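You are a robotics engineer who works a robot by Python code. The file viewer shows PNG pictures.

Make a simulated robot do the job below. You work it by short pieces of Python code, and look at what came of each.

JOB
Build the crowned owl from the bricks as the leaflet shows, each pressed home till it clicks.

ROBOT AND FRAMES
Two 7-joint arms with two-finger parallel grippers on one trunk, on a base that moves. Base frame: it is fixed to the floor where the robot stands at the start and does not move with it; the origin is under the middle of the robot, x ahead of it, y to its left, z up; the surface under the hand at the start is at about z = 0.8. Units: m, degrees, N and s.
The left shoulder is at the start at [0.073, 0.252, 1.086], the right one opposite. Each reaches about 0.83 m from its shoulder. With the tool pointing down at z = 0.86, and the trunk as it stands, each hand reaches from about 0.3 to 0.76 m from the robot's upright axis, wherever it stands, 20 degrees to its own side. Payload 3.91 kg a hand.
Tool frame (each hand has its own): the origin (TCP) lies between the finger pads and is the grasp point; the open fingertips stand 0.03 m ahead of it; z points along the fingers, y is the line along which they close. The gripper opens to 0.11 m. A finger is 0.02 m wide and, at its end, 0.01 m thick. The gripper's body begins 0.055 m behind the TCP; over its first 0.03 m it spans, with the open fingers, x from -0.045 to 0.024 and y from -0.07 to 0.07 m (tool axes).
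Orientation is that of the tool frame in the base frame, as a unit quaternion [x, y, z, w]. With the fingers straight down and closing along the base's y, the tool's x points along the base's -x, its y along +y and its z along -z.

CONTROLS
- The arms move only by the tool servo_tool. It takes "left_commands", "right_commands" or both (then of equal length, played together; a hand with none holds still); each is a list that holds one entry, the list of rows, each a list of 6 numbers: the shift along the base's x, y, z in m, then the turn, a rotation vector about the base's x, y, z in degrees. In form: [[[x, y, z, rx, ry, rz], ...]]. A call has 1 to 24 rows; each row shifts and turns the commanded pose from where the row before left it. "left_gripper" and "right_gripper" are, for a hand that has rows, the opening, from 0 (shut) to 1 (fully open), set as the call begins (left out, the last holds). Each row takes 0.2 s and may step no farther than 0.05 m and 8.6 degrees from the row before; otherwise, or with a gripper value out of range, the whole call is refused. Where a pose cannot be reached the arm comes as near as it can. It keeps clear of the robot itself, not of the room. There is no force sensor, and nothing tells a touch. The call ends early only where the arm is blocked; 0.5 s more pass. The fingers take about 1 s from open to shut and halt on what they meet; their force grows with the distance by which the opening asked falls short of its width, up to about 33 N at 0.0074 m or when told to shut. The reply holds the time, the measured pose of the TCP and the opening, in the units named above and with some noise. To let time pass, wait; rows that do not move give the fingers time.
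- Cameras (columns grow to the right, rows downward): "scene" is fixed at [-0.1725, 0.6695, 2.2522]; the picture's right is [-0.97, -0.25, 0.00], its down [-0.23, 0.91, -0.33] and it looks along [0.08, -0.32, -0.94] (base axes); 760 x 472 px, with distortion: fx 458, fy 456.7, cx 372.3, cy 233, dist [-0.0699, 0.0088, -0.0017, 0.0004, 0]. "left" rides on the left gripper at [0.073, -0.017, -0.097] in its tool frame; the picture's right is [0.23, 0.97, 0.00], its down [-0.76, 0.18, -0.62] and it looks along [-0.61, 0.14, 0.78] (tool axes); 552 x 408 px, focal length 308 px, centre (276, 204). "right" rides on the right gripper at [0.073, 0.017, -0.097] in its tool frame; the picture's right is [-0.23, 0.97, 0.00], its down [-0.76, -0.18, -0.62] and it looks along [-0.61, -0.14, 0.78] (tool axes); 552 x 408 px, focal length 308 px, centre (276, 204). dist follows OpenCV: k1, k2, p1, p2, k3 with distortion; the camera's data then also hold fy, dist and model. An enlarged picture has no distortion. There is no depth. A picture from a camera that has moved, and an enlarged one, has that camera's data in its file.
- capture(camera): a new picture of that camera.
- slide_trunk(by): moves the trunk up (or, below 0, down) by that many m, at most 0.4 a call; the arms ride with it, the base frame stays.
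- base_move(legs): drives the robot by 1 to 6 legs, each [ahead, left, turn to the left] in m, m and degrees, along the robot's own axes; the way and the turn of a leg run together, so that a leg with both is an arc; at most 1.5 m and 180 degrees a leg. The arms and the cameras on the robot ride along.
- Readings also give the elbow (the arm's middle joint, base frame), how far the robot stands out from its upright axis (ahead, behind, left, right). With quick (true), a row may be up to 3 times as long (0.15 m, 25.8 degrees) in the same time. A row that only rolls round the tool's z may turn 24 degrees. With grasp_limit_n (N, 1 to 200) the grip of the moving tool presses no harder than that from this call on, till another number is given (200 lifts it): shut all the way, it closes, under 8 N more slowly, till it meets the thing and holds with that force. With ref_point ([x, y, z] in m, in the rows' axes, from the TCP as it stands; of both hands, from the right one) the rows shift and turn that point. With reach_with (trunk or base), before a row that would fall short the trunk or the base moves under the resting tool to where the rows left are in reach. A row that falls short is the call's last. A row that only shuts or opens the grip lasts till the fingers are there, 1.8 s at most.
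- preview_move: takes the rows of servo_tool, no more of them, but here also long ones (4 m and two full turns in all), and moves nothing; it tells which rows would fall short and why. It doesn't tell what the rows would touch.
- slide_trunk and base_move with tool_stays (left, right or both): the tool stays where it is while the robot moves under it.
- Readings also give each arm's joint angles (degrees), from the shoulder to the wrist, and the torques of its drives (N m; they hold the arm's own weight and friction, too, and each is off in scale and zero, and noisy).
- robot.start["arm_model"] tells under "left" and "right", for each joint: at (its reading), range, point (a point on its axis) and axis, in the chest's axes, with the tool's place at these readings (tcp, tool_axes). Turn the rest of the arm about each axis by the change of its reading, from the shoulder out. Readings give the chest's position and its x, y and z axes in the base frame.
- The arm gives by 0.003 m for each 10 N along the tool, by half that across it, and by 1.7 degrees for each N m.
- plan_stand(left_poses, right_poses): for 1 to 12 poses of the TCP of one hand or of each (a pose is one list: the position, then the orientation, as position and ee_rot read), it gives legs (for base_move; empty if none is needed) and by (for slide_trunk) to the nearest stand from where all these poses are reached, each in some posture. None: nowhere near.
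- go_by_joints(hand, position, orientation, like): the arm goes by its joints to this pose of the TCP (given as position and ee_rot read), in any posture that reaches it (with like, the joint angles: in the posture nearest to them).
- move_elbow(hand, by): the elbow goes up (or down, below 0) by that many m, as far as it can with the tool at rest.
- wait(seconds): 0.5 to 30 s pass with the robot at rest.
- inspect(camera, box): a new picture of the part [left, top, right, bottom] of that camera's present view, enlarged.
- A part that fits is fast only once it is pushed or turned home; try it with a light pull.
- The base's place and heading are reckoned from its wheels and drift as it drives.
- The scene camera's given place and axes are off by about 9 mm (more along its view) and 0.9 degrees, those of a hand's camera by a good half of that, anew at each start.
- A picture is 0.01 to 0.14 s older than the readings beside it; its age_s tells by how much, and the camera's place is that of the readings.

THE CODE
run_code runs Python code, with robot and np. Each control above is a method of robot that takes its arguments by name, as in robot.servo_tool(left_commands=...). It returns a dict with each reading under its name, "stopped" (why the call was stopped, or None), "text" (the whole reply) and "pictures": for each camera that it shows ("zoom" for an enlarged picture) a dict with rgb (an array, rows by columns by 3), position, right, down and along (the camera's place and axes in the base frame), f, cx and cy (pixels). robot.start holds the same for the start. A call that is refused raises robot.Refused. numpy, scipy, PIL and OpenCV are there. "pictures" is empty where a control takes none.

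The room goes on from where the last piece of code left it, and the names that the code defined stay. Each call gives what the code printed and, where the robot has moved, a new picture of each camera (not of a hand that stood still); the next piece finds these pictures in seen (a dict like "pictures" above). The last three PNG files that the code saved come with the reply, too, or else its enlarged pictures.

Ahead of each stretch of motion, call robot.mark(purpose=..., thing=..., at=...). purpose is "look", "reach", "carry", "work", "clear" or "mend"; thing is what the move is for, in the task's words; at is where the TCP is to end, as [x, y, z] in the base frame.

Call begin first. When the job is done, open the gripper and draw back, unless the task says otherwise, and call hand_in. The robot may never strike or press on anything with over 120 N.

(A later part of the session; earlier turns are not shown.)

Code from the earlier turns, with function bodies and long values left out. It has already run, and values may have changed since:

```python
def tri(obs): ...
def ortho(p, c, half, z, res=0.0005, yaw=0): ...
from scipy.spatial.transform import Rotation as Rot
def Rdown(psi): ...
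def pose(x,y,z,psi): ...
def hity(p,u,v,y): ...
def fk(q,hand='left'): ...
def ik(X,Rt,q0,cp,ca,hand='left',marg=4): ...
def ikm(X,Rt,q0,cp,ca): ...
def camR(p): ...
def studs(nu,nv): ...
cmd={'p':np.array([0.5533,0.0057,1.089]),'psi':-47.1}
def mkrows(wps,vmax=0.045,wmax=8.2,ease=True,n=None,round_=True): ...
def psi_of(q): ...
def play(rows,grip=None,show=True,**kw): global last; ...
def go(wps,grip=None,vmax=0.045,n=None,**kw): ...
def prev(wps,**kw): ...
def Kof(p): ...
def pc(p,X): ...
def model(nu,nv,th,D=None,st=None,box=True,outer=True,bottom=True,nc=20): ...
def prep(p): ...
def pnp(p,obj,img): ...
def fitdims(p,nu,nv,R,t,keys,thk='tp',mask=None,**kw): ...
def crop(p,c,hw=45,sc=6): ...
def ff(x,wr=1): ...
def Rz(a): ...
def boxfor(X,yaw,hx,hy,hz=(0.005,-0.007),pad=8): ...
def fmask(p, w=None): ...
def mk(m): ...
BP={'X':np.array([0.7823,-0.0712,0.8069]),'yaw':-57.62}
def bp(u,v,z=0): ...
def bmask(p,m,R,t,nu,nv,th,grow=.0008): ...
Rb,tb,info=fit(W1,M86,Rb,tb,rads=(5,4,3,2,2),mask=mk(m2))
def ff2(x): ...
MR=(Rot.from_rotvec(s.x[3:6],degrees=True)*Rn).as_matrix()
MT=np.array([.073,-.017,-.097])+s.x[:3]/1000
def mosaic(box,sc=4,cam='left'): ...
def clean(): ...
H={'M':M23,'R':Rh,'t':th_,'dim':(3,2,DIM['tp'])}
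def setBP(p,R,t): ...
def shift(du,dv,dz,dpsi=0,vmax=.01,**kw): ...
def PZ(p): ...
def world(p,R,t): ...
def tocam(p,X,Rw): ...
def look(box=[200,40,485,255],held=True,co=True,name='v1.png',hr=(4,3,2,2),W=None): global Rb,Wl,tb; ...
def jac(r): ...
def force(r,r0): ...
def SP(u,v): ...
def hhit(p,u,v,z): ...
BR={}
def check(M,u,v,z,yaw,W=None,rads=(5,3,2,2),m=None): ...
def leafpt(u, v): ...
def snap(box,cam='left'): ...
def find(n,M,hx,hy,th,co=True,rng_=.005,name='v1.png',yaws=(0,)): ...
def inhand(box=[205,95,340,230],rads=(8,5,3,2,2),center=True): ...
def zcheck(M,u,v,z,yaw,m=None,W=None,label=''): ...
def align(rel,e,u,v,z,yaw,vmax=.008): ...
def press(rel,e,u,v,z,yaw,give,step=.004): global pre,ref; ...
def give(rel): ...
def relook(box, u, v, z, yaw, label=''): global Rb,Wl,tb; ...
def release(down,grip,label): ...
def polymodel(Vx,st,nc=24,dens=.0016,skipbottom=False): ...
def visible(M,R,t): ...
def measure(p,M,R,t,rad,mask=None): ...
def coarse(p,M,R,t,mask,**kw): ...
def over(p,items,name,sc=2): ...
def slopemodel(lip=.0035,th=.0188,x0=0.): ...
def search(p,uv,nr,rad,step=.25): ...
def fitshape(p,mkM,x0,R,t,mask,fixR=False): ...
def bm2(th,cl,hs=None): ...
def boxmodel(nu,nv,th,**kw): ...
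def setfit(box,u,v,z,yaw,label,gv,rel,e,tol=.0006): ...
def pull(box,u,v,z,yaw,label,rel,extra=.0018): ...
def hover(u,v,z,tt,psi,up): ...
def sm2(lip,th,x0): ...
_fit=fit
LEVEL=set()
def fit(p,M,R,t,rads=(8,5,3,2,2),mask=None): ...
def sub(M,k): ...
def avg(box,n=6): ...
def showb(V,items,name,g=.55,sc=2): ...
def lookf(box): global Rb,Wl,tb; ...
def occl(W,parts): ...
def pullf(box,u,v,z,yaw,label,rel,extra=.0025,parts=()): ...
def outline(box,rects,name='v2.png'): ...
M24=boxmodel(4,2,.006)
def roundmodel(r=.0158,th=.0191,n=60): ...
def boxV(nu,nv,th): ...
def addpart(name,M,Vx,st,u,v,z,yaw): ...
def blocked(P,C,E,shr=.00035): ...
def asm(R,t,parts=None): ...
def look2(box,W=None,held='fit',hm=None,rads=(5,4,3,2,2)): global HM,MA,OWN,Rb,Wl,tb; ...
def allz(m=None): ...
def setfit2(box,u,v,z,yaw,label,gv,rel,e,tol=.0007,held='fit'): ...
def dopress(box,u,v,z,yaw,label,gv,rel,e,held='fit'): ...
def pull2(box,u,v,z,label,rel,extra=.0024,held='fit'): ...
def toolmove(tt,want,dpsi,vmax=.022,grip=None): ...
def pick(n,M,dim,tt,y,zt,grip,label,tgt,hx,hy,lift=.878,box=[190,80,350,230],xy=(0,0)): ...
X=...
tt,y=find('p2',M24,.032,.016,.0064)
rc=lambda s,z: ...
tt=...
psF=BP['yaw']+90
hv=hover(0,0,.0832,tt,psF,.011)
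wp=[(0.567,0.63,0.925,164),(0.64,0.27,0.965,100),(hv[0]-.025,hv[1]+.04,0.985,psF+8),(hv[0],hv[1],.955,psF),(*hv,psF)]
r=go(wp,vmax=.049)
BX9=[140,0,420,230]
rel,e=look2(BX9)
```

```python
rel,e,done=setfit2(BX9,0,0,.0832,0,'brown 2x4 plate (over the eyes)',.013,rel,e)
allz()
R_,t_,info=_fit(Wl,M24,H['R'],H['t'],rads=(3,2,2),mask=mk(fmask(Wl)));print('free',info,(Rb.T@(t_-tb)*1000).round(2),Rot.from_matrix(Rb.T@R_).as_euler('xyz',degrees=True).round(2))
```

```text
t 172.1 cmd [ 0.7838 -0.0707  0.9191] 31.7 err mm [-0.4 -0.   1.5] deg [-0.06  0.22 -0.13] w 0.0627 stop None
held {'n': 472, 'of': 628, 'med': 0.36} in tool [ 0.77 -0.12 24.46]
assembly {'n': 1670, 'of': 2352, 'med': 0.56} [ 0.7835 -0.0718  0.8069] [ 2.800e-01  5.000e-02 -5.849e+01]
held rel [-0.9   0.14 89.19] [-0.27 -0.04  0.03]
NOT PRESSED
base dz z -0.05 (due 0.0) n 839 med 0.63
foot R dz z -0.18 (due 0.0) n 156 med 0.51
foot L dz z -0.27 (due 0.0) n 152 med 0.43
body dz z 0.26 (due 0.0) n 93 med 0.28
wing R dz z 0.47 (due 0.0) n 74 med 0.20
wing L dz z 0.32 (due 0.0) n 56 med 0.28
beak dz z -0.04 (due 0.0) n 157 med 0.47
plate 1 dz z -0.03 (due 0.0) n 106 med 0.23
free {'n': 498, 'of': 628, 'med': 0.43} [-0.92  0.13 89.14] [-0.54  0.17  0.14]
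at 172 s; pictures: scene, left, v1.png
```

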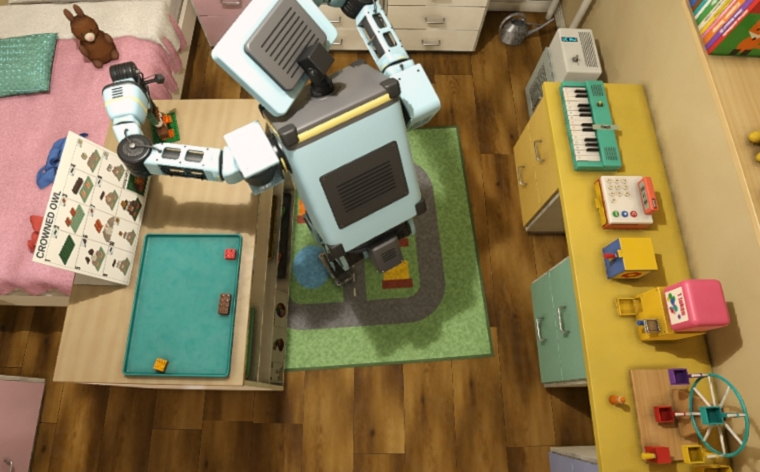

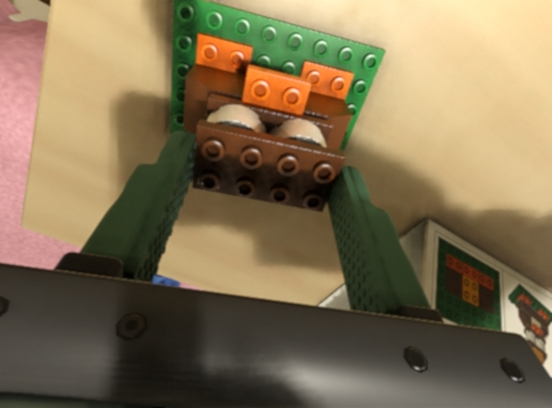

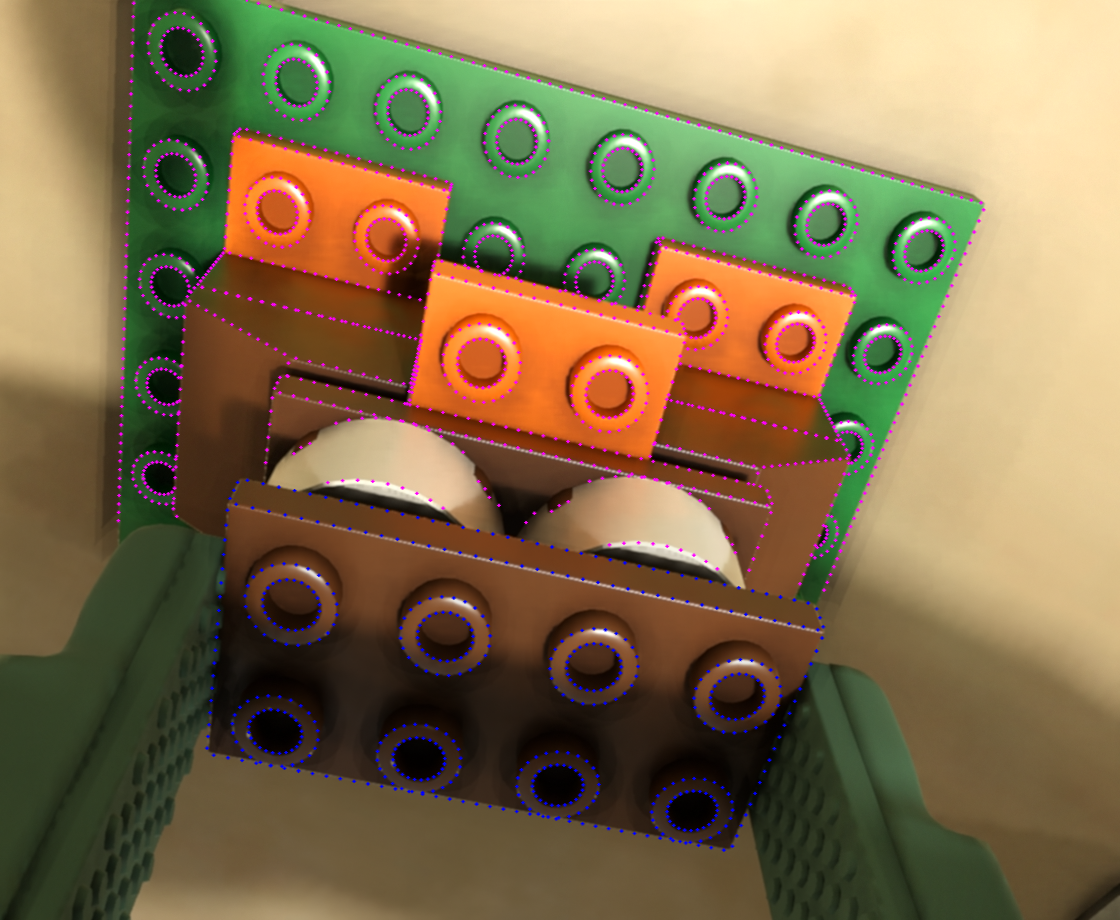

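```python
shift(.0009,-.0001,-.0007,0)
rel,e=look2(BX9)
if abs(rel[0])<.0007 and abs(rel[1])<.0007:
    rel,e,done=dopress(BX9,0,0,.0832,0,'brown 2x4 plate (over the eyes)',.013,rel,e)
    allz()
    R_,t_,info=_fit(Wl,M24,H['R'],H['t'],rads=(3,2,2),mask=mk(fmask(Wl)));print('free',info,(Rb.T@(t_-tb)*1000).round(2),Rot.from_matrix(Rb.T@R_).as_euler('xyz',degrees=True).round(2))
```

```text
t 172.6 cmd [ 0.7842 -0.0715  0.9184] 31.7 err mm [-0.6 -1.   0.7] deg [-0.03  0.11 -0.13] w 0.0627 stop None
held {'n': 472, 'of': 628, 'med': 0.36} in tool [ 0.77 -0.12 24.46]
assembly {'n': 1674, 'of': 2368, 'med': 0.55} [ 0.7834 -0.0725  0.8063] [  0.28   0.06 -58.52]
held rel [ 0.1  -0.16 88.38] [-0.26 -0.05  0.06]
t 174.3 cmd [ 0.7843 -0.0713  0.9003] 31.64 err mm [-0.5  0.3 13.5] deg [-0.19 -0.17 -0.07] w 0.0632 stop None
force [ 0.5  2.4 27.5]
held {'n': 472, 'of': 628, 'med': 0.33} in tool [ 0.72 -0.12 24.01]
assembly {'n': 1645, 'of': 2355, 'med': 0.58} [ 0.7831 -0.071   0.8067] [  0.1    0.35 -58.65]
held rel [-4.000e-02  2.000e-02  8.312e+01] [-0.08 -0.31  0.05]
give 0.01291986382066787
brown 2x4 plate (over the eyes) z 83.14 (due 83.2) n 469 med 0.50
base dz z -0.03 (due 0.0) n 850 med 0.62
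foot R dz z -0.09 (due 0.0) n 156 med 0.44
foot L dz z -0.18 (due 0.0) n 151 med 0.42
body dz z 0.30 (due 0.0) n 91 med 0.28
wing R dz z 0.50 (due 0.0) n 74 med 0.17
wing L dz z 0.34 (due 0.0) n 53 med 0.28
beak dz z -0.04 (due 0.0) n 157 med 0.58
plate 1 dz z -0.09 (due 0.0) n 102 med 0.33
free {'n': 469, 'of': 628, 'med': 0.32} [-6.000e-02  6.000e-02  8.306e+01] [0.03 0.01 0.22]
at 174 s; pictures: scene, left, v1.png
```

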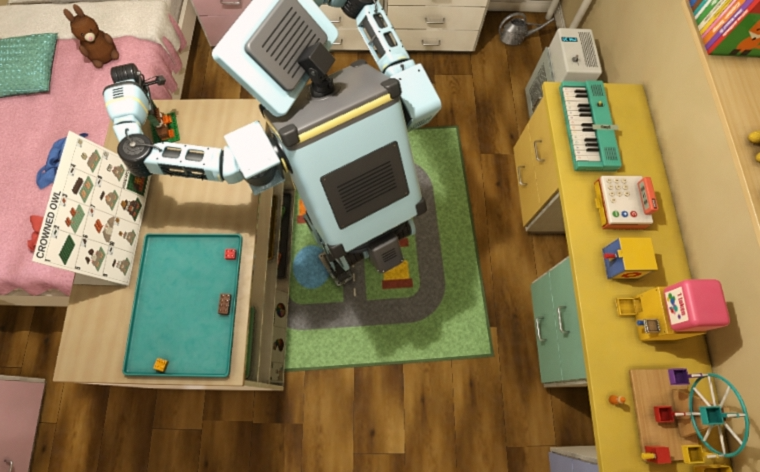

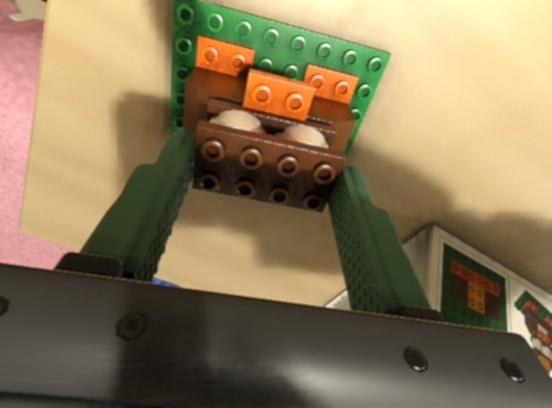

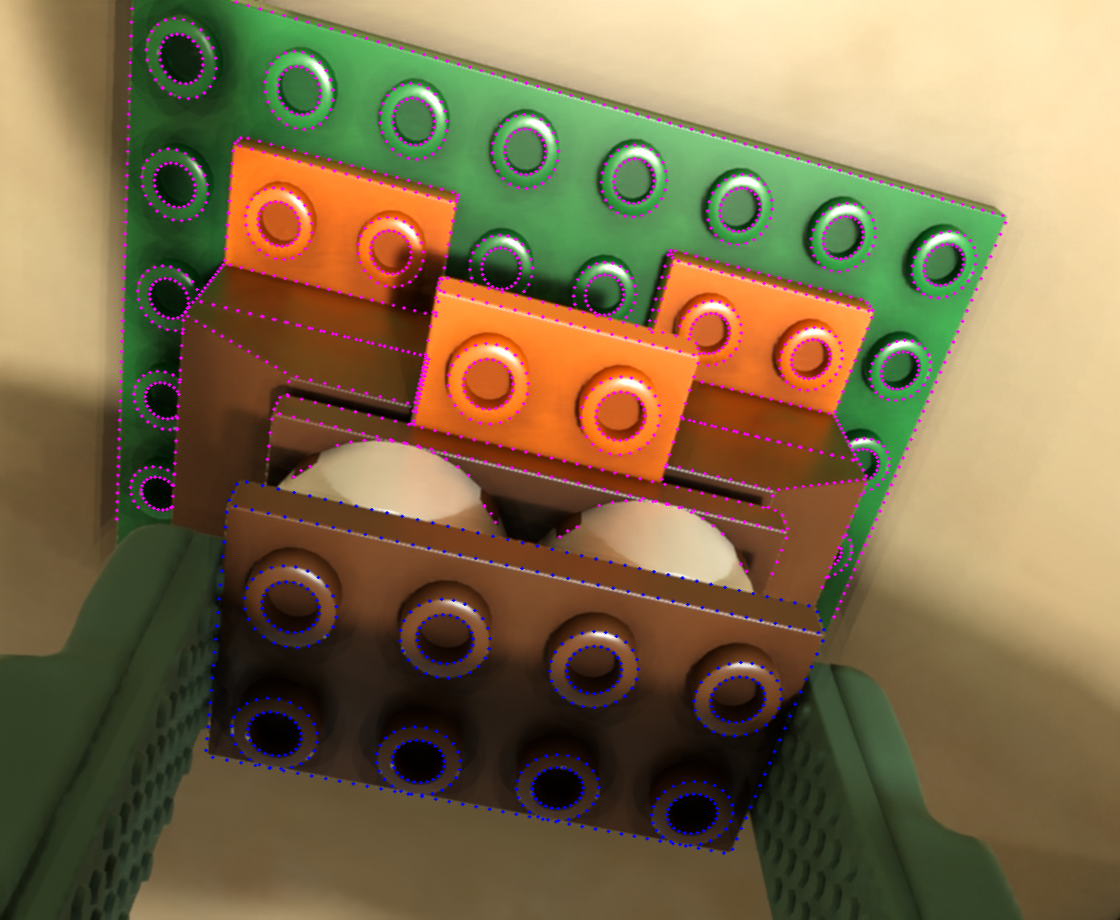

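```python
ok=pull2(BX9,0,0,.0832,'brown 2x4 plate (over the eyes)',rel)
if ok:
    release(.003,0.68,'brown 2x4 plate (over the eyes)');addpart('plate 2',M24,boxV(4,2,.0064),studs(4,2),0,0,.0832,0)
    BPC=cmd['p']+Rdown(cmd['psi']).as_matrix()@(MT+MR@H['t'])-np.array([0,0,.0832]);BPC[2]=.8058;print(BPC)
    X,y=BR['yel'];ps=y;c0=cmd['p']
    wp=[(c0[0],c0[1],0.97,cmd['psi']),(0.70,0.05,0.975,42),(0.64,0.28,0.94,62),(X[0]+.02,X[1]-.05,0.92,ps-1),(X[0],X[1],0.885,ps)]
    print(np.round(mkrows(wp,vmax=.049)[:3],4));prev(wp+[(X[0],X[1],0.84,ps)],vmax=.049)
```

```text
t 175.2 cmd [ 0.7843 -0.0713  0.9156] 31.64 err mm [0.  0.7 0.7] deg [-0.06  0.22 -0.07] w 0.0626 stop None
held {'n': 472, 'of': 628, 'med': 0.31} in tool [ 0.72 -0.12 24.02]
assembly {'n': 1636, 'of': 2360, 'med': 0.55} [ 0.7837 -0.0707  0.8092] [  0.09   0.22 -58.63]
held rel [2.000e-02 2.000e-02 8.313e+01] [-0.07 -0.18  0.03]
holds
t 175.7 cmd [ 0.7843 -0.0713  0.9126] 31.64 err mm [0.1 0.  1.7] deg [-0.14  0.08 -0.07] w 0.0626 stop None
t 176.2 cmd [ 0.7843 -0.0713  0.9126] 31.64 err mm [0.1 0.  1.8] deg [-0.14  0.08 -0.07] w 0.0745 stop None
[ 0.78370674 -0.07178928  0.8058    ]
[[-0.0000e+00  0.0000e+00  2.4500e-02  0.0000e+00  0.0000e+00  3.3000e-03]
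 [-1.8400e-02  2.6500e-02  3.0800e-02  0.0000e+00  0.0000e+00  2.2650e+00]
 [-2.7700e-02  3.9900e-02  4.9000e-03  0.0000e+00  0.0000e+00  3.4066e+00]]
21 every row is in reach
at 176 s; pictures: scene, left, v1.png
```

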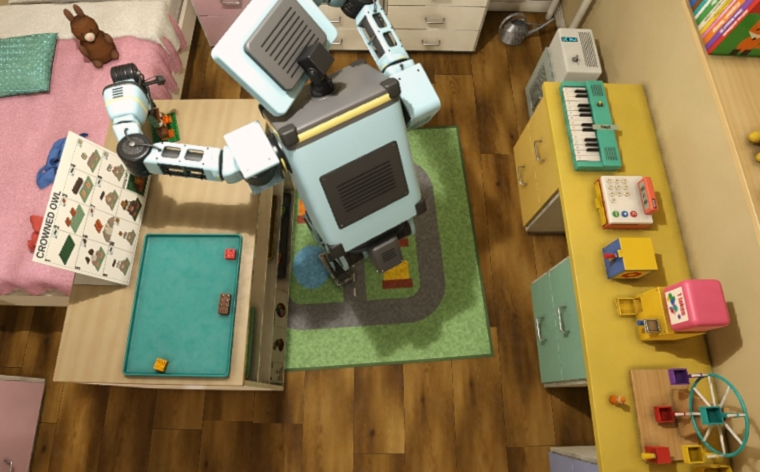

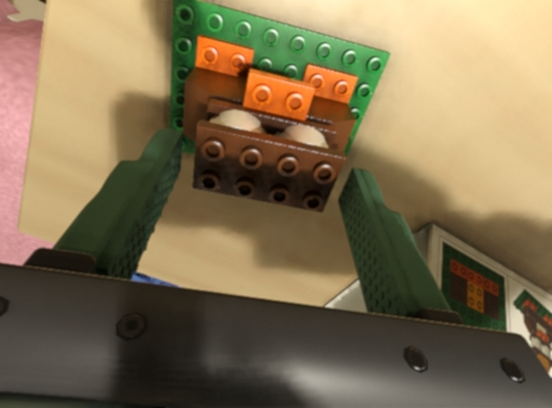

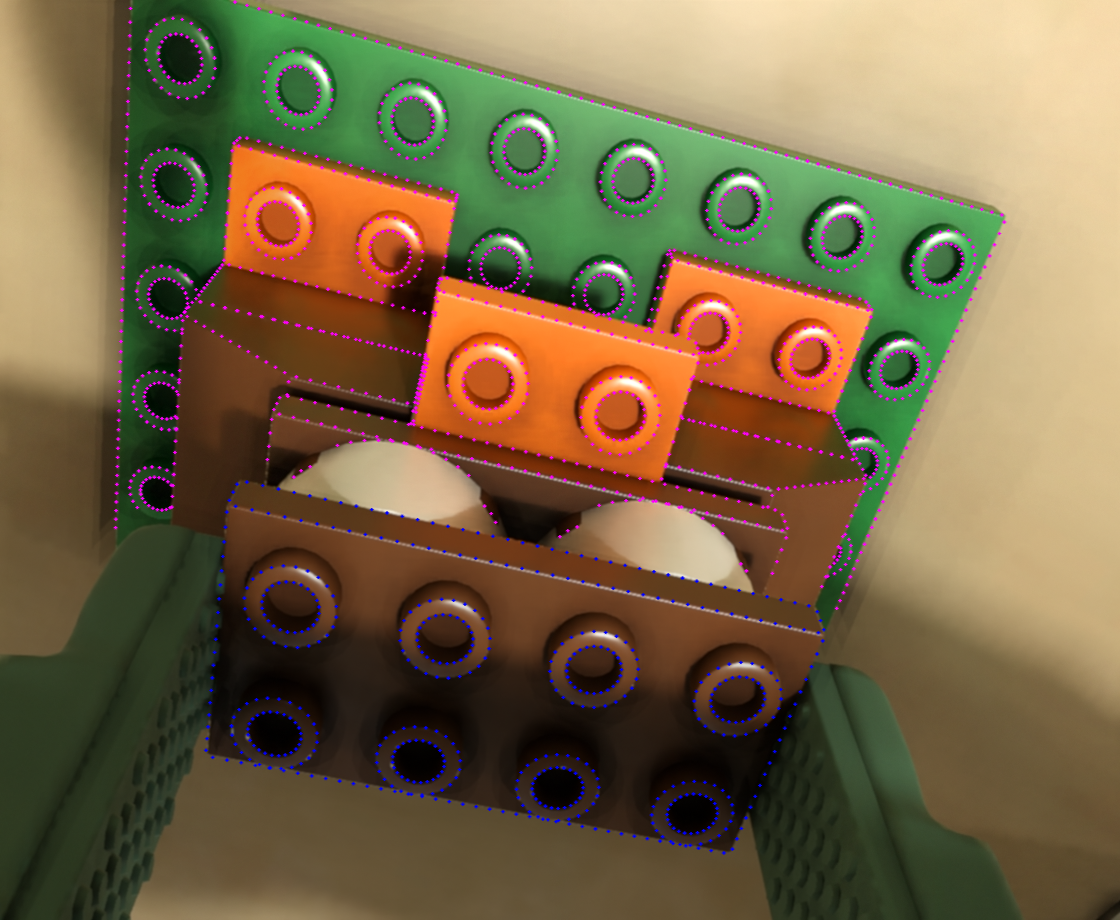

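```python
robot.mark(purpose='reach',thing='yellow 2x2 brick (crown)',at=[float(X[0]),float(X[1]),0.845])
r=go(wp,vmax=.049);print(r['left_joint angles'],r['left_elbow'])
M22L=boxmodel(2,2,.0191);LEVEL.add(id(M22L[0]))
tt,y=find('yel',M22L,.016,.016,.0192)
rc=lambda s,z:[[-.01,s*.022,z],[.01,s*.022,z],[.01,s*.034,z],[-.01,s*.034,z]]
U=outline([160,50,390,220],[(rc(s,z),c) for s in(-1,1) for z,c in((-.011,(255,0,0)),(-.003,(255,255,0)))])
```

```text
t 180.7 cmd [0.4663 0.7231 0.885 ] 86.75 err mm [-1.4  0.7  0.9] deg [ 0.    0.   -0.07] w 0.0745 stop None
[-51.5, 40.0, 99.3, 41.2, -104.7, 94.8, -146.2] [0.3024, 0.4604, 1.0597]
yel {'n': 308, 'of': 388, 'med': 0.32} [0.4672 0.7215 0.8251] [ 0.000e+00 -3.000e-02  8.781e+01] in tool [ 2.13 -2.44 60.85]
at 181 s; pictures: scene, left, v1.png, v2.png
```

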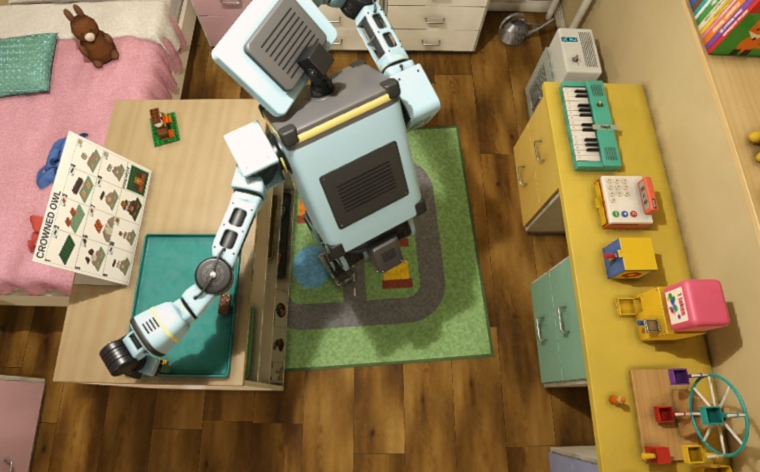

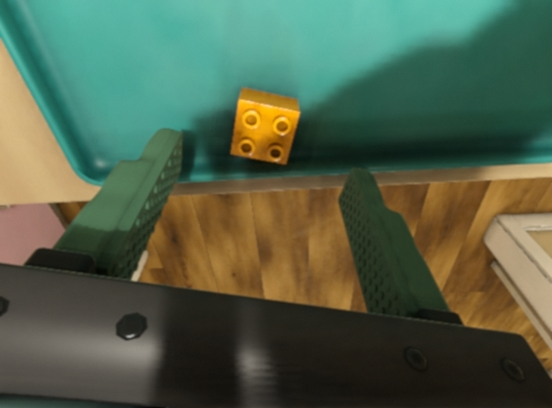

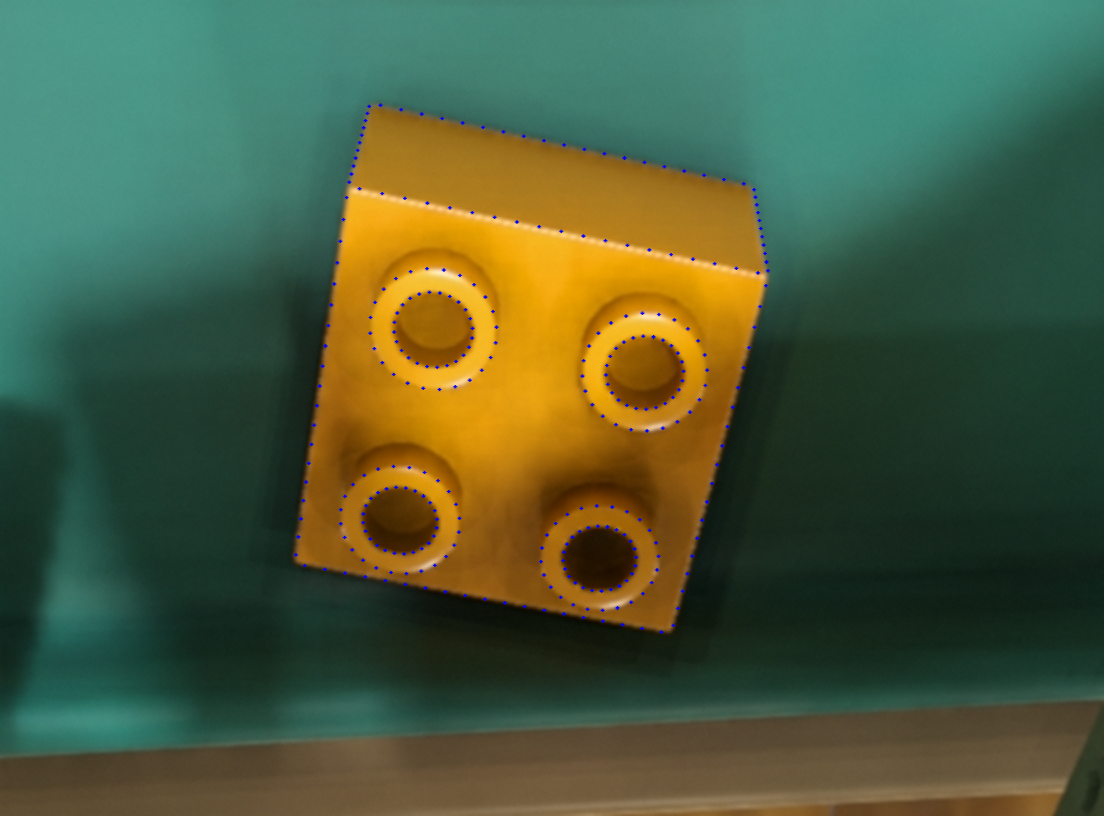

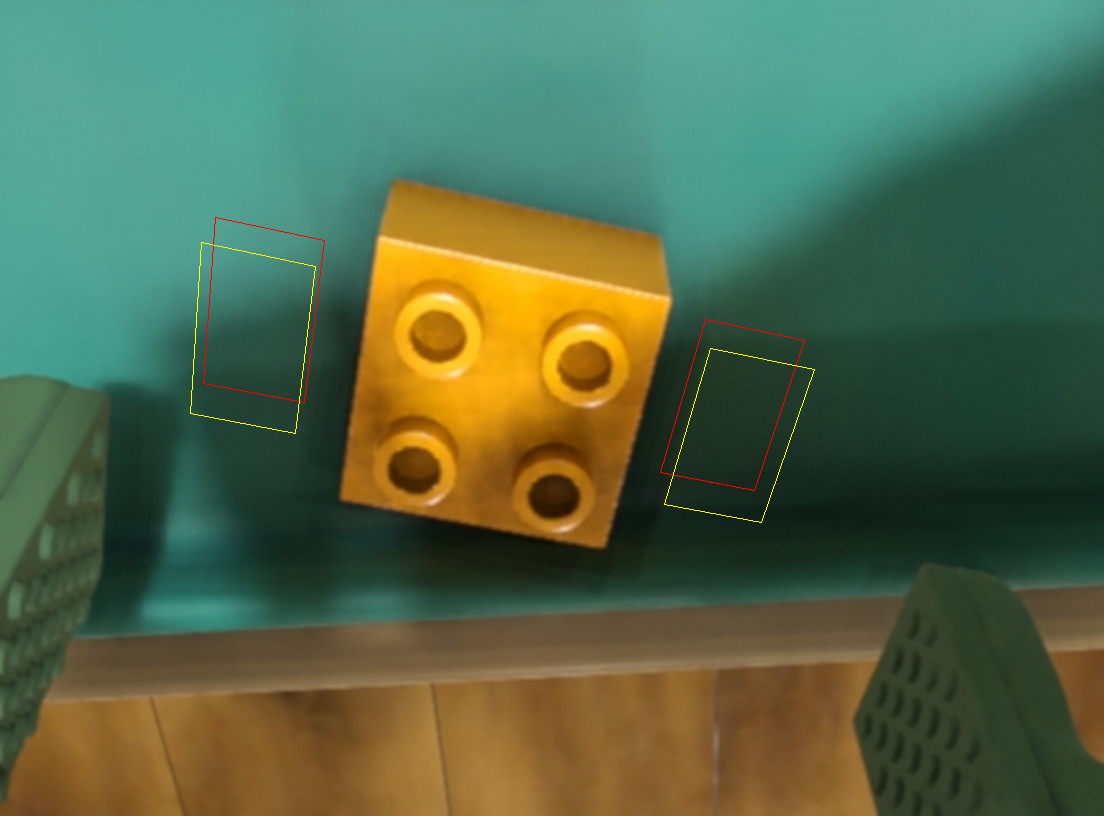

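```python
_tm=toolmove
def toolmove(tt,want,dpsi,vmax=.011,grip=None): return _tm(tt,want,dpsi,vmax=vmax,grip=grip)
tt,dy=pick('yel',M22L,(2,2,.0192),tt,y,.0195,0.37,'yellow 2x2 brick (crown)',bp(0,0,.1024),.016,.016,lift=.875,xy=(-.001,0))
toolmove=_tm
psF=BP['yaw']+90
hv=hover(0,0,.1024,tt,psF,.011)
wp=[(0.475,0.70,0.925,86),(0.64,0.29,0.975,62),(hv[0]-.025,hv[1]+.04,0.995,psF+3),(hv[0],hv[1],.968,psF),(*hv,psF)]
prev(wp+[(hv[0],hv[1],hv[2]-.025,psF)],vmax=.049);print(hv)
```

```text
t 182.4 cmd [0.4686 0.7199 0.8437] 87.81 err mm [-0.6  0.   0.4] deg [-0.08  0.24 -0.4 ] w 0.041 stop None
yel {'n': 294, 'of': 388, 'med': 0.4} [0.4667 0.7212 0.8251] [-1.000e-02 -1.000e-02  8.807e+01] in tool [-1.2   1.35 18.99]
t 182.9 cmd [0.4686 0.7199 0.8437] 87.81 err mm [-0.5  0.   0.3] deg [-0.08  0.24 -0.4 ] w 0.0306 stop None
t 183.7 cmd [0.4686 0.7199 0.875 ] 87.81 err mm [0.5 0.5 1.9] deg [-0.08  0.08 -0.4 ] w 0.0306 stop None
in hand {'n': 248, 'of': 388, 'med': 0.45} [-1.22 -0.07 18.98] [-0.01  0.01  0.15]
21 every row is in reach
[ 0.78263466 -0.07236516  0.93817847]
at 184 s; pictures: scene, left, v1.png
```

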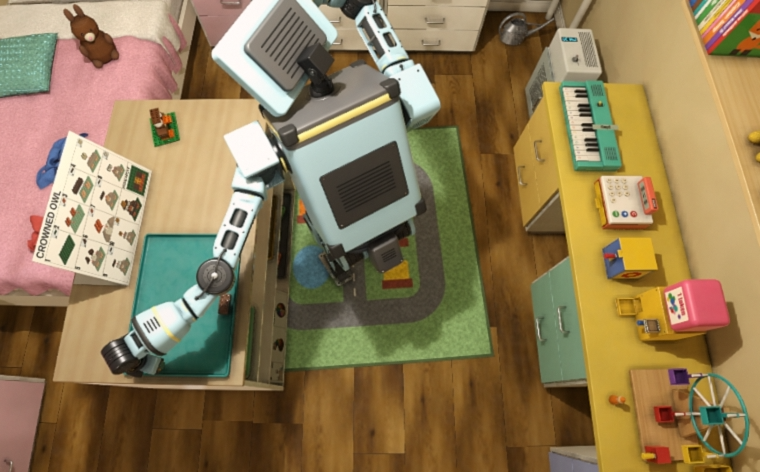

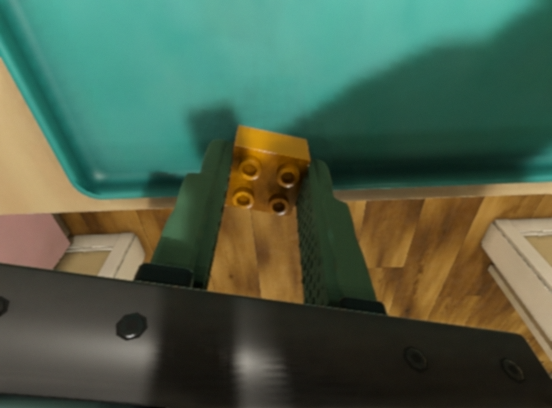

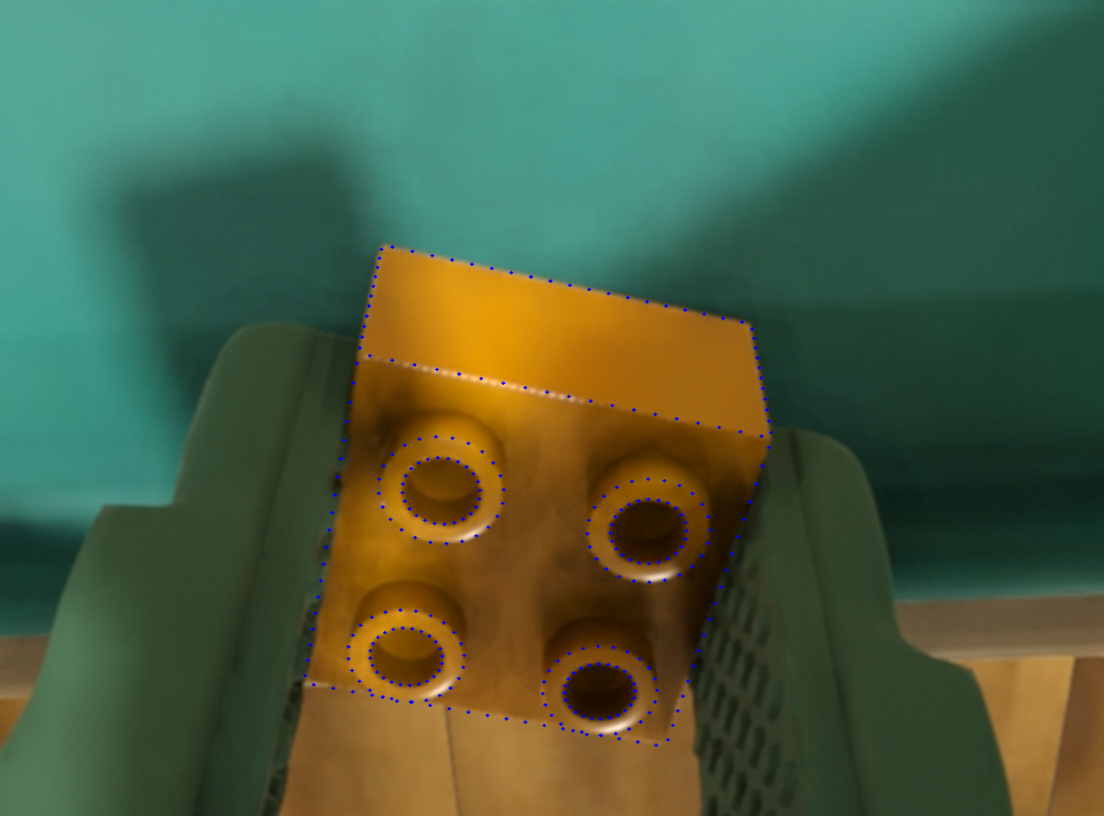

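```python
r=go(wp,vmax=.049);print(r['left_joint angles'],r['left_elbow'])
BX10=[160,0,400,230]
rel,e=look2(BX10);allz()
```

```text
t 188.2 cmd [ 0.7826 -0.0724  0.9382] 31.37 err mm [ 0.7 -0.   1. ] deg [-0.14  0.08 -0.05] w 0.0306 stop None
[-48.7, 118.0, 81.0, 78.1, -85.1, 91.5, -85.7] [0.6153, 0.1894, 1.1177]
held {'n': 242, 'of': 388, 'med': 0.42} in tool [-0.95 -0.14 18.54]
assembly {'n': 1965, 'of': 2439, 'med': 0.51} [ 0.7844 -0.0714  0.8066] [ 4.000e-02  2.000e-01 -5.864e+01]
held rel [ 3.0000e-02 -4.1000e-01  1.1403e+02] [-2.200e-01  5.000e-02  9.018e+01]
base dz z -0.07 (due 0.0) n 971 med 0.59
foot R dz z -0.17 (due 0.0) n 154 med 0.47
foot L dz z -0.18 (due 0.0) n 148 med 0.35
body dz z 0.33 (due 0.0) n 91 med 0.14
wing R dz z 0.40 (due 0.0) n 83 med 0.34
wing L dz z 0.39 (due 0.0) n 59 med 0.30
beak dz z -0.12 (due 0.0) n 158 med 0.49
plate 1 dz z -0.06 (due 0.0) n 106 med 0.19
plate 2 dz z 0.03 (due 0.0) n 178 med 0.36
at 188 s; pictures: scene, left, v1.png
```

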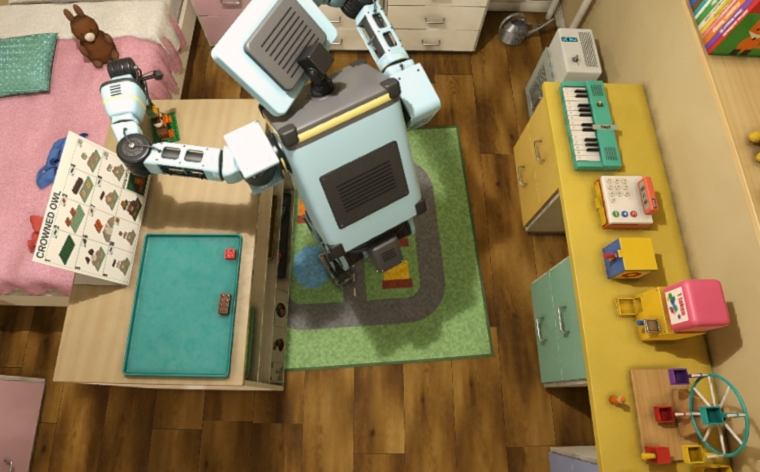

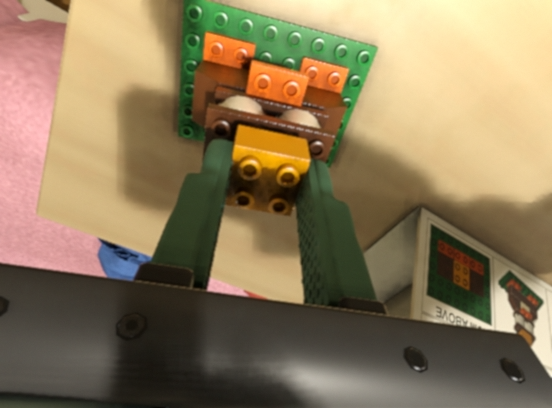

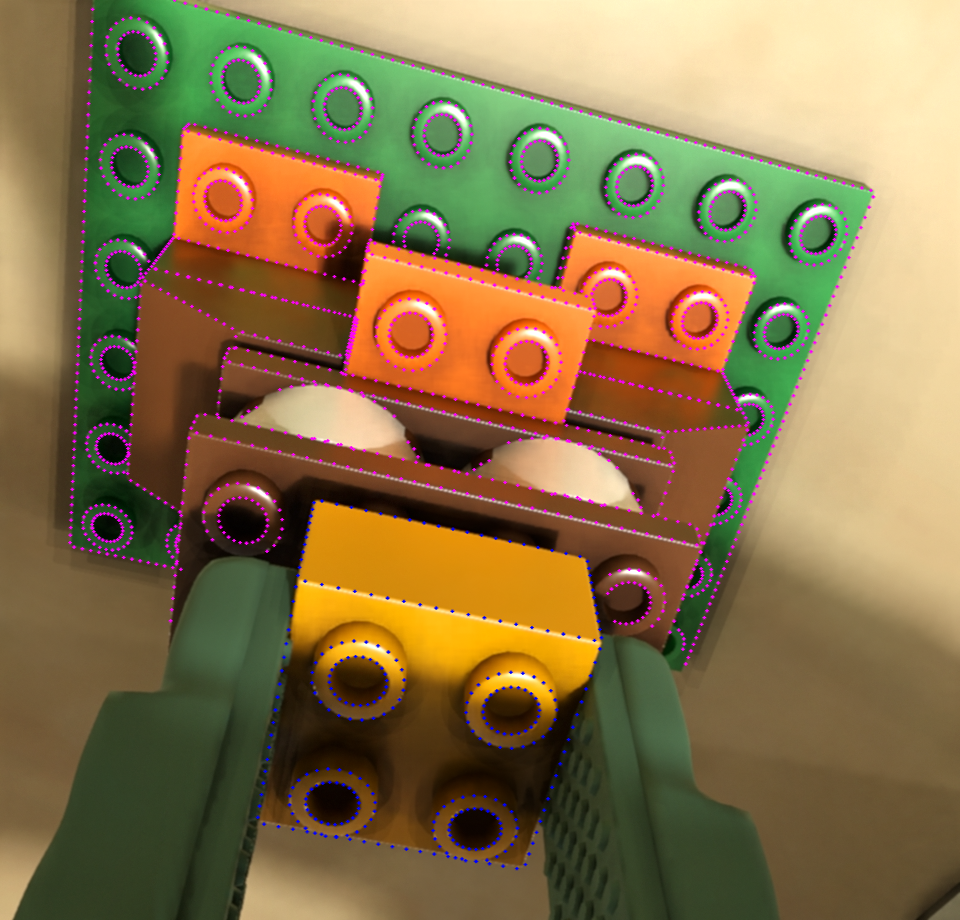

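```python
rel,e,done=setfit2(BX10,0,-.0001,.1024,90,'yellow 2x2 brick (crown)',.0095,rel,e)
allz()
```

```text
t 188.7 cmd [ 0.7829 -0.0722  0.9321] 31.19 err mm [0.7 0.4 2.2] deg [ 0.    0.   -0.22] w 0.0306 stop None
held {'n': 244, 'of': 388, 'med': 0.39} in tool [-0.92 -0.14 18.5 ]
assembly {'n': 1939, 'of': 2412, 'med': 0.51} [ 0.784  -0.0711  0.8079] [  0.07   0.11 -58.43]
held rel [  0.3    0.41 107.86] [-1.300e-01  8.000e-02  8.982e+01]
t 190.1 cmd [ 0.7823 -0.0722  0.9172] 31.37 err mm [-0.3 -0.6 15.3] deg [-0.19 -0.17  0.06] w 0.0306 stop None
force [ 4.6  5.4 27.9]
held {'n': 243, 'of': 388, 'med': 0.4} in tool [-0.93 -0.14 18.5 ]
assembly {'n': 1909, 'of': 2409, 'med': 0.57} [ 0.7828 -0.0727  0.8068] [  0.16   0.43 -58.74]
held rel [ -0.96   0.49 107.23] [-0.45  0.18 90.3 ]
give 0.014330059349445479
yellow 2x2 brick (crown) z 102.47 (due 102.4) n 154 med 0.53
base dz z -0.04 (due 0.0) n 952 med 0.59
foot R dz z -0.06 (due 0.0) n 155 med 0.51
foot L dz z -0.14 (due 0.0) n 150 med 0.36
body dz z 0.44 (due 0.0) n 90 med 0.35
wing R dz z 0.79 (due 0.0) n 83 med 0.19
wing L dz z 0.68 (due 0.0) n 52 med 0.14
beak dz z 0.12 (due 0.0) n 159 med 0.52
plate 1 dz z 0.07 (due 0.0) n 105 med 0.25
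plate 2 dz z -0.07 (due 0.0) n 153 med 0.52
at 190 s; pictures: scene, left, v1.png
```

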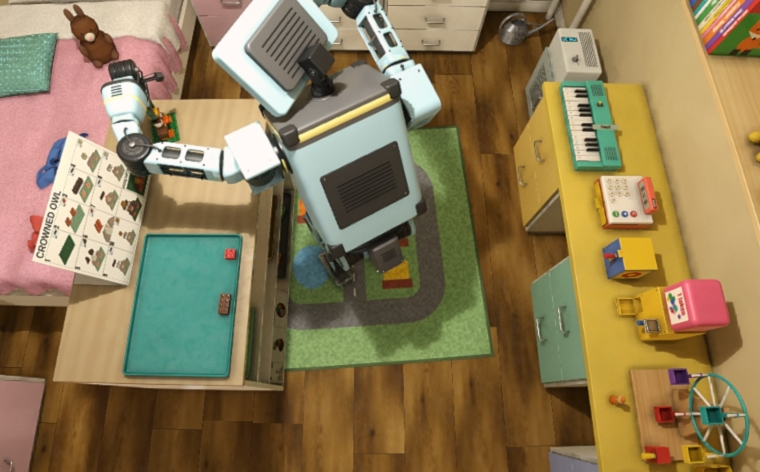

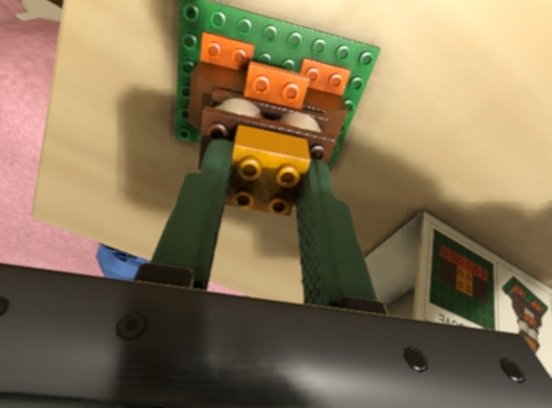

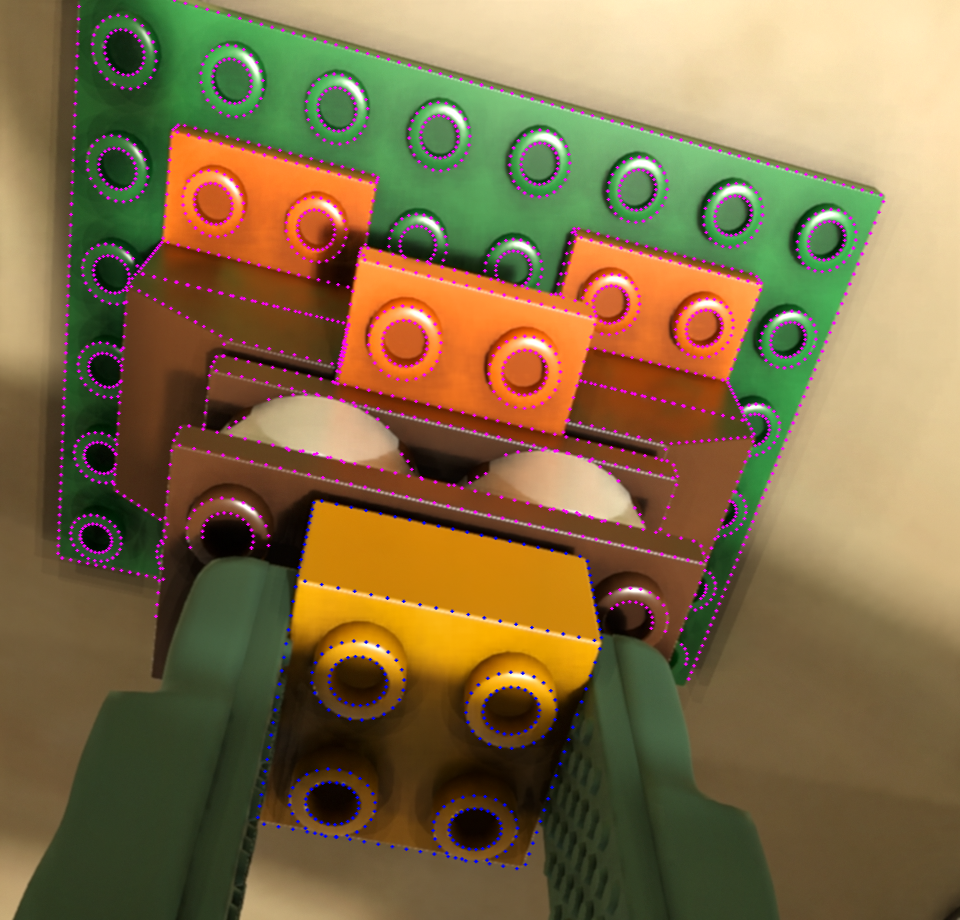

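```python
g=give(rel)
robot.mark(purpose='mend',thing='yellow 2x2 brick (crown): lift clear and realign',at=[float(a) for a in cmd['p']+[0,0,g+.001]])
shift(.0004,-.0002,g+.0012,vmax=.007)
rel,e=look2(BX10);allz()
```

```text
t 191.1 cmd [ 0.7823 -0.0726  0.9327] 31.37 err mm [-1.2  0.5  1.8] deg [-0.03  0.11  0.06] w 0.0306 stop None
held {'n': 239, 'of': 388, 'med': 0.36} in tool [-0.92 -0.15 18.48]
assembly {'n': 1927, 'of': 2424, 'med': 0.53} [ 0.783  -0.071   0.8069] [  0.23   0.1  -58.66]
held rel [ -0.13  -0.85 109.09] [-0.12  0.24 90.21]
base dz z -0.05 (due 0.0) n 961 med 0.59
foot R dz z -0.08 (due 0.0) n 156 med 0.42
foot L dz z -0.10 (due 0.0) n 150 med 0.36
body dz z 0.41 (due 0.0) n 90 med 0.31
wing R dz z 0.71 (due 0.0) n 82 med 0.22
wing L dz z 0.58 (due 0.0) n 53 med 0.16
beak dz z -0.04 (due 0.0) n 158 med 0.52
plate 1 dz z 0.03 (due 0.0) n 105 med 0.24
plate 2 dz z -0.03 (due 0.0) n 150 med 0.40
at 191 s; pictures: scene, v1.png
```

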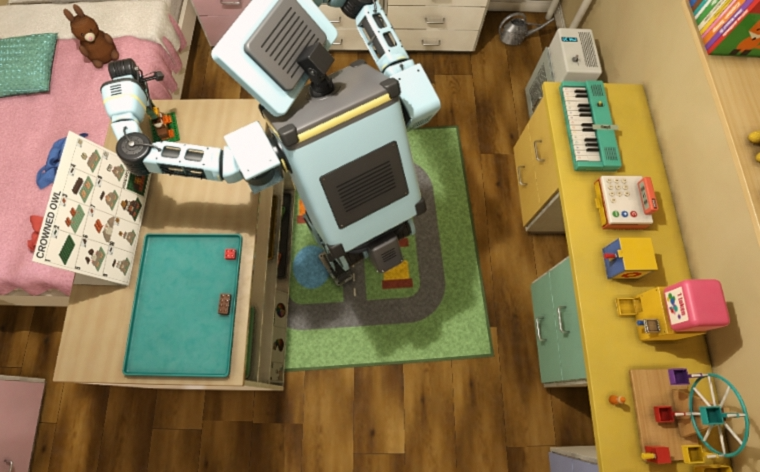

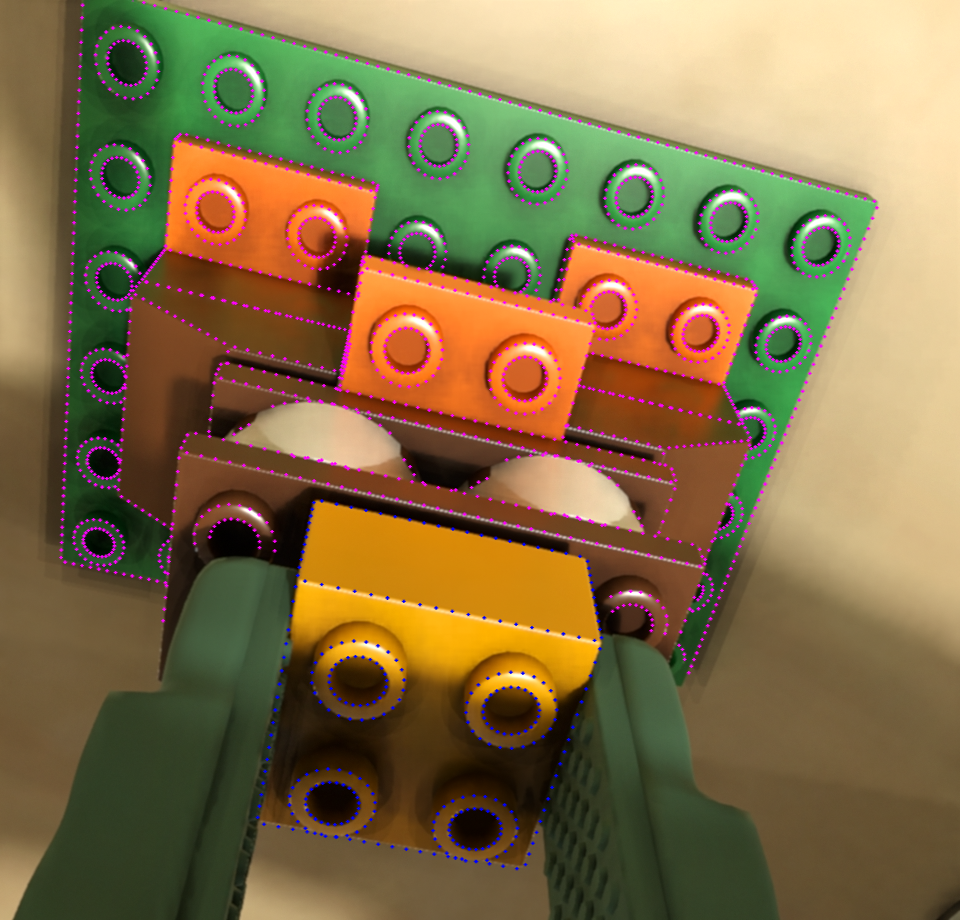

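```python
shift(.0001,.0004,-.0016,-.1)
rel,e=look2(BX10)
```

```text
t 191.6 cmd [ 0.7827 -0.0725  0.9311] 31.27 err mm [0.2 1.  3.2] deg [-0.03  0.11  0.16] w 0.0306 stop None
held {'n': 241, 'of': 388, 'med': 0.38} in tool [-0.92 -0.14 18.49]
assembly {'n': 1944, 'of': 2422, 'med': 0.54} [ 0.7842 -0.0707  0.8077] [  0.23   0.1  -58.77]
held rel [-4.0000e-02 -1.6000e-01  1.0812e+02] [-0.12  0.25 90.23]
at 192 s; pictures: scene, v1.png
```

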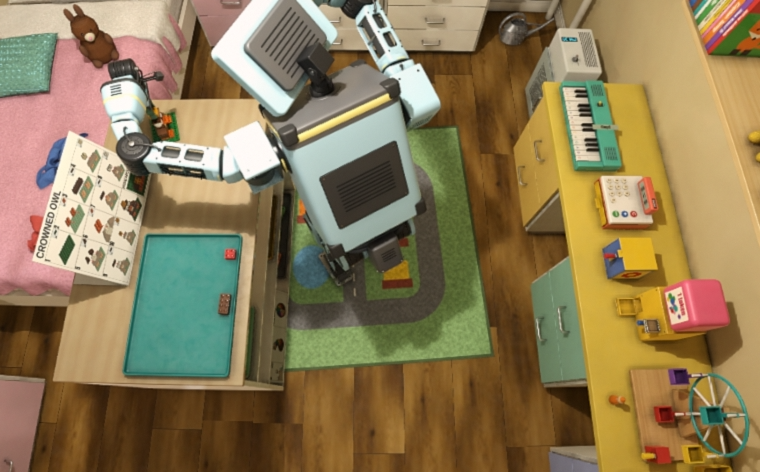

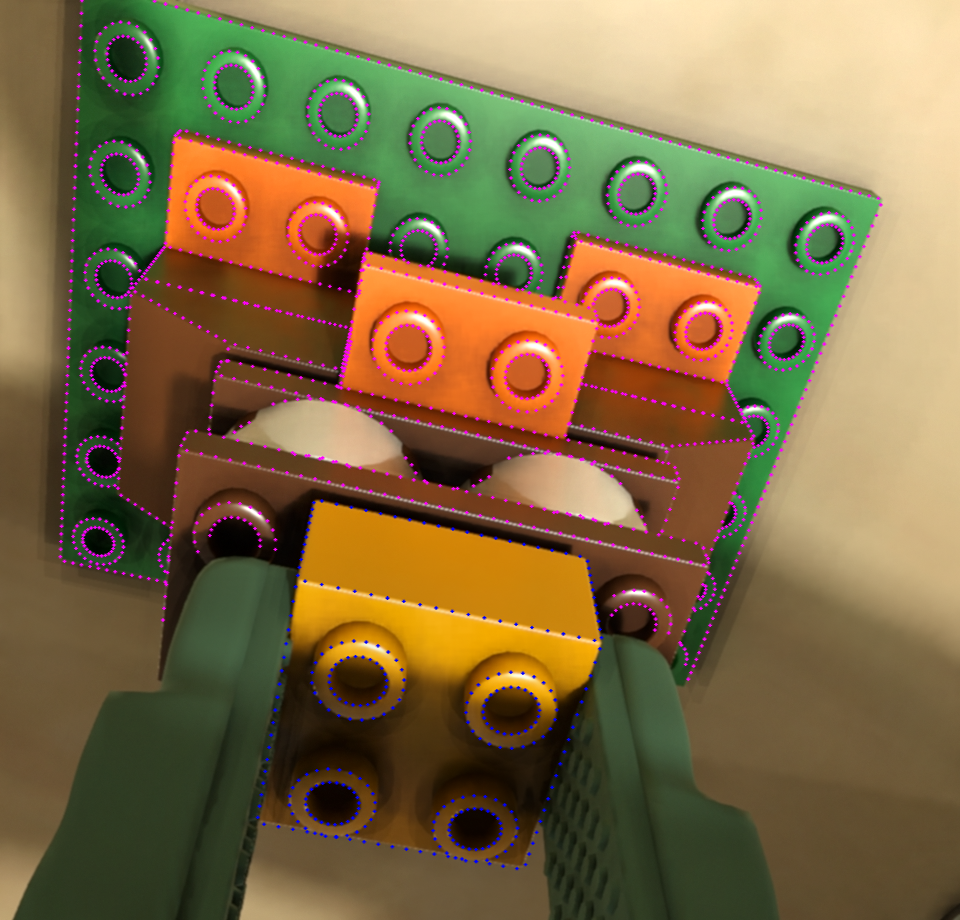

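```python
robot.mark(purpose='work',thing='yellow 2x2 brick (crown): press home',at=[float(a) for a in cmd['p']-[0,0,rel[2]-.1024]])
ref=last;pre=(cmd['p'][2],rel[2])
shift(0,0,-.0035,vmax=.002)
rel,e=look2(BX10);print(force(last,ref).round(1),give(rel))
if abs(rel[0])<.0005 and abs(rel[1]+.0002)<.0005:
    shift(0,0,-(pre[1]-.1026+.0095-.0035),vmax=.004)
    rel,e=look2(BX10);print(force(last,ref).round(1),give(rel));zcheck(H['M'],0,0,.1024,90,label='crown');allz()
```

```text
t 192.4 cmd [ 0.7827 -0.0725  0.9276] 31.27 err mm [-0.2  0.1  3.5] deg [-0.14  0.08  0.16] w 0.0306 stop None
held {'n': 239, 'of': 388, 'med': 0.35} in tool [-0.92 -0.15 18.48]
assembly {'n': 1905, 'of': 2411, 'med': 0.55} [ 0.7838 -0.0714  0.8063] [  0.26   0.22 -58.79]
held rel [-9.0000e-02 -2.5000e-01  1.0633e+02] [-0.24  0.28 90.25]
[-0.8 -1.1  3.9] 0.0017150398691372498
t 193.7 cmd [ 0.7827 -0.0725  0.9161] 31.27 err mm [-0.5  1.1 12.7] deg [ 0.01 -0.47  0.16] w 0.0306 stop None
held {'n': 240, 'of': 388, 'med': 0.43} in tool [-1.06 -0.11 18.68]
assembly {'n': 1872, 'of': 2405, 'med': 0.56} [ 0.7829 -0.0707  0.8071] [ -0.23   0.2  -58.89]
held rel [-5.0000e-02 -3.1000e-01  1.0299e+02] [-0.22 -0.24 90.37]
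[ 0.2  5.  20.4] 0.009888577595721967
crown z 102.49 (due 102.4) n 231 med 0.76
base dz z -0.03 (due 0.0) n 944 med 0.61
foot R dz z -0.03 (due 0.0) n 154 med 0.46
foot L dz z -0.11 (due 0.0) n 148 med 0.41
body dz z 0.41 (due 0.0) n 90 med 0.30
wing R dz z 0.68 (due 0.0) n 83 med 0.27
wing L dz z 0.59 (due 0.0) n 51 med 0.28
beak dz z -0.03 (due 0.0) n 158 med 0.52
plate 1 dz z -0.00 (due 0.0) n 106 med 0.29
plate 2 dz z -0.04 (due 0.0) n 111 med 0.42
at 194 s; pictures: scene, left, v1.png
```

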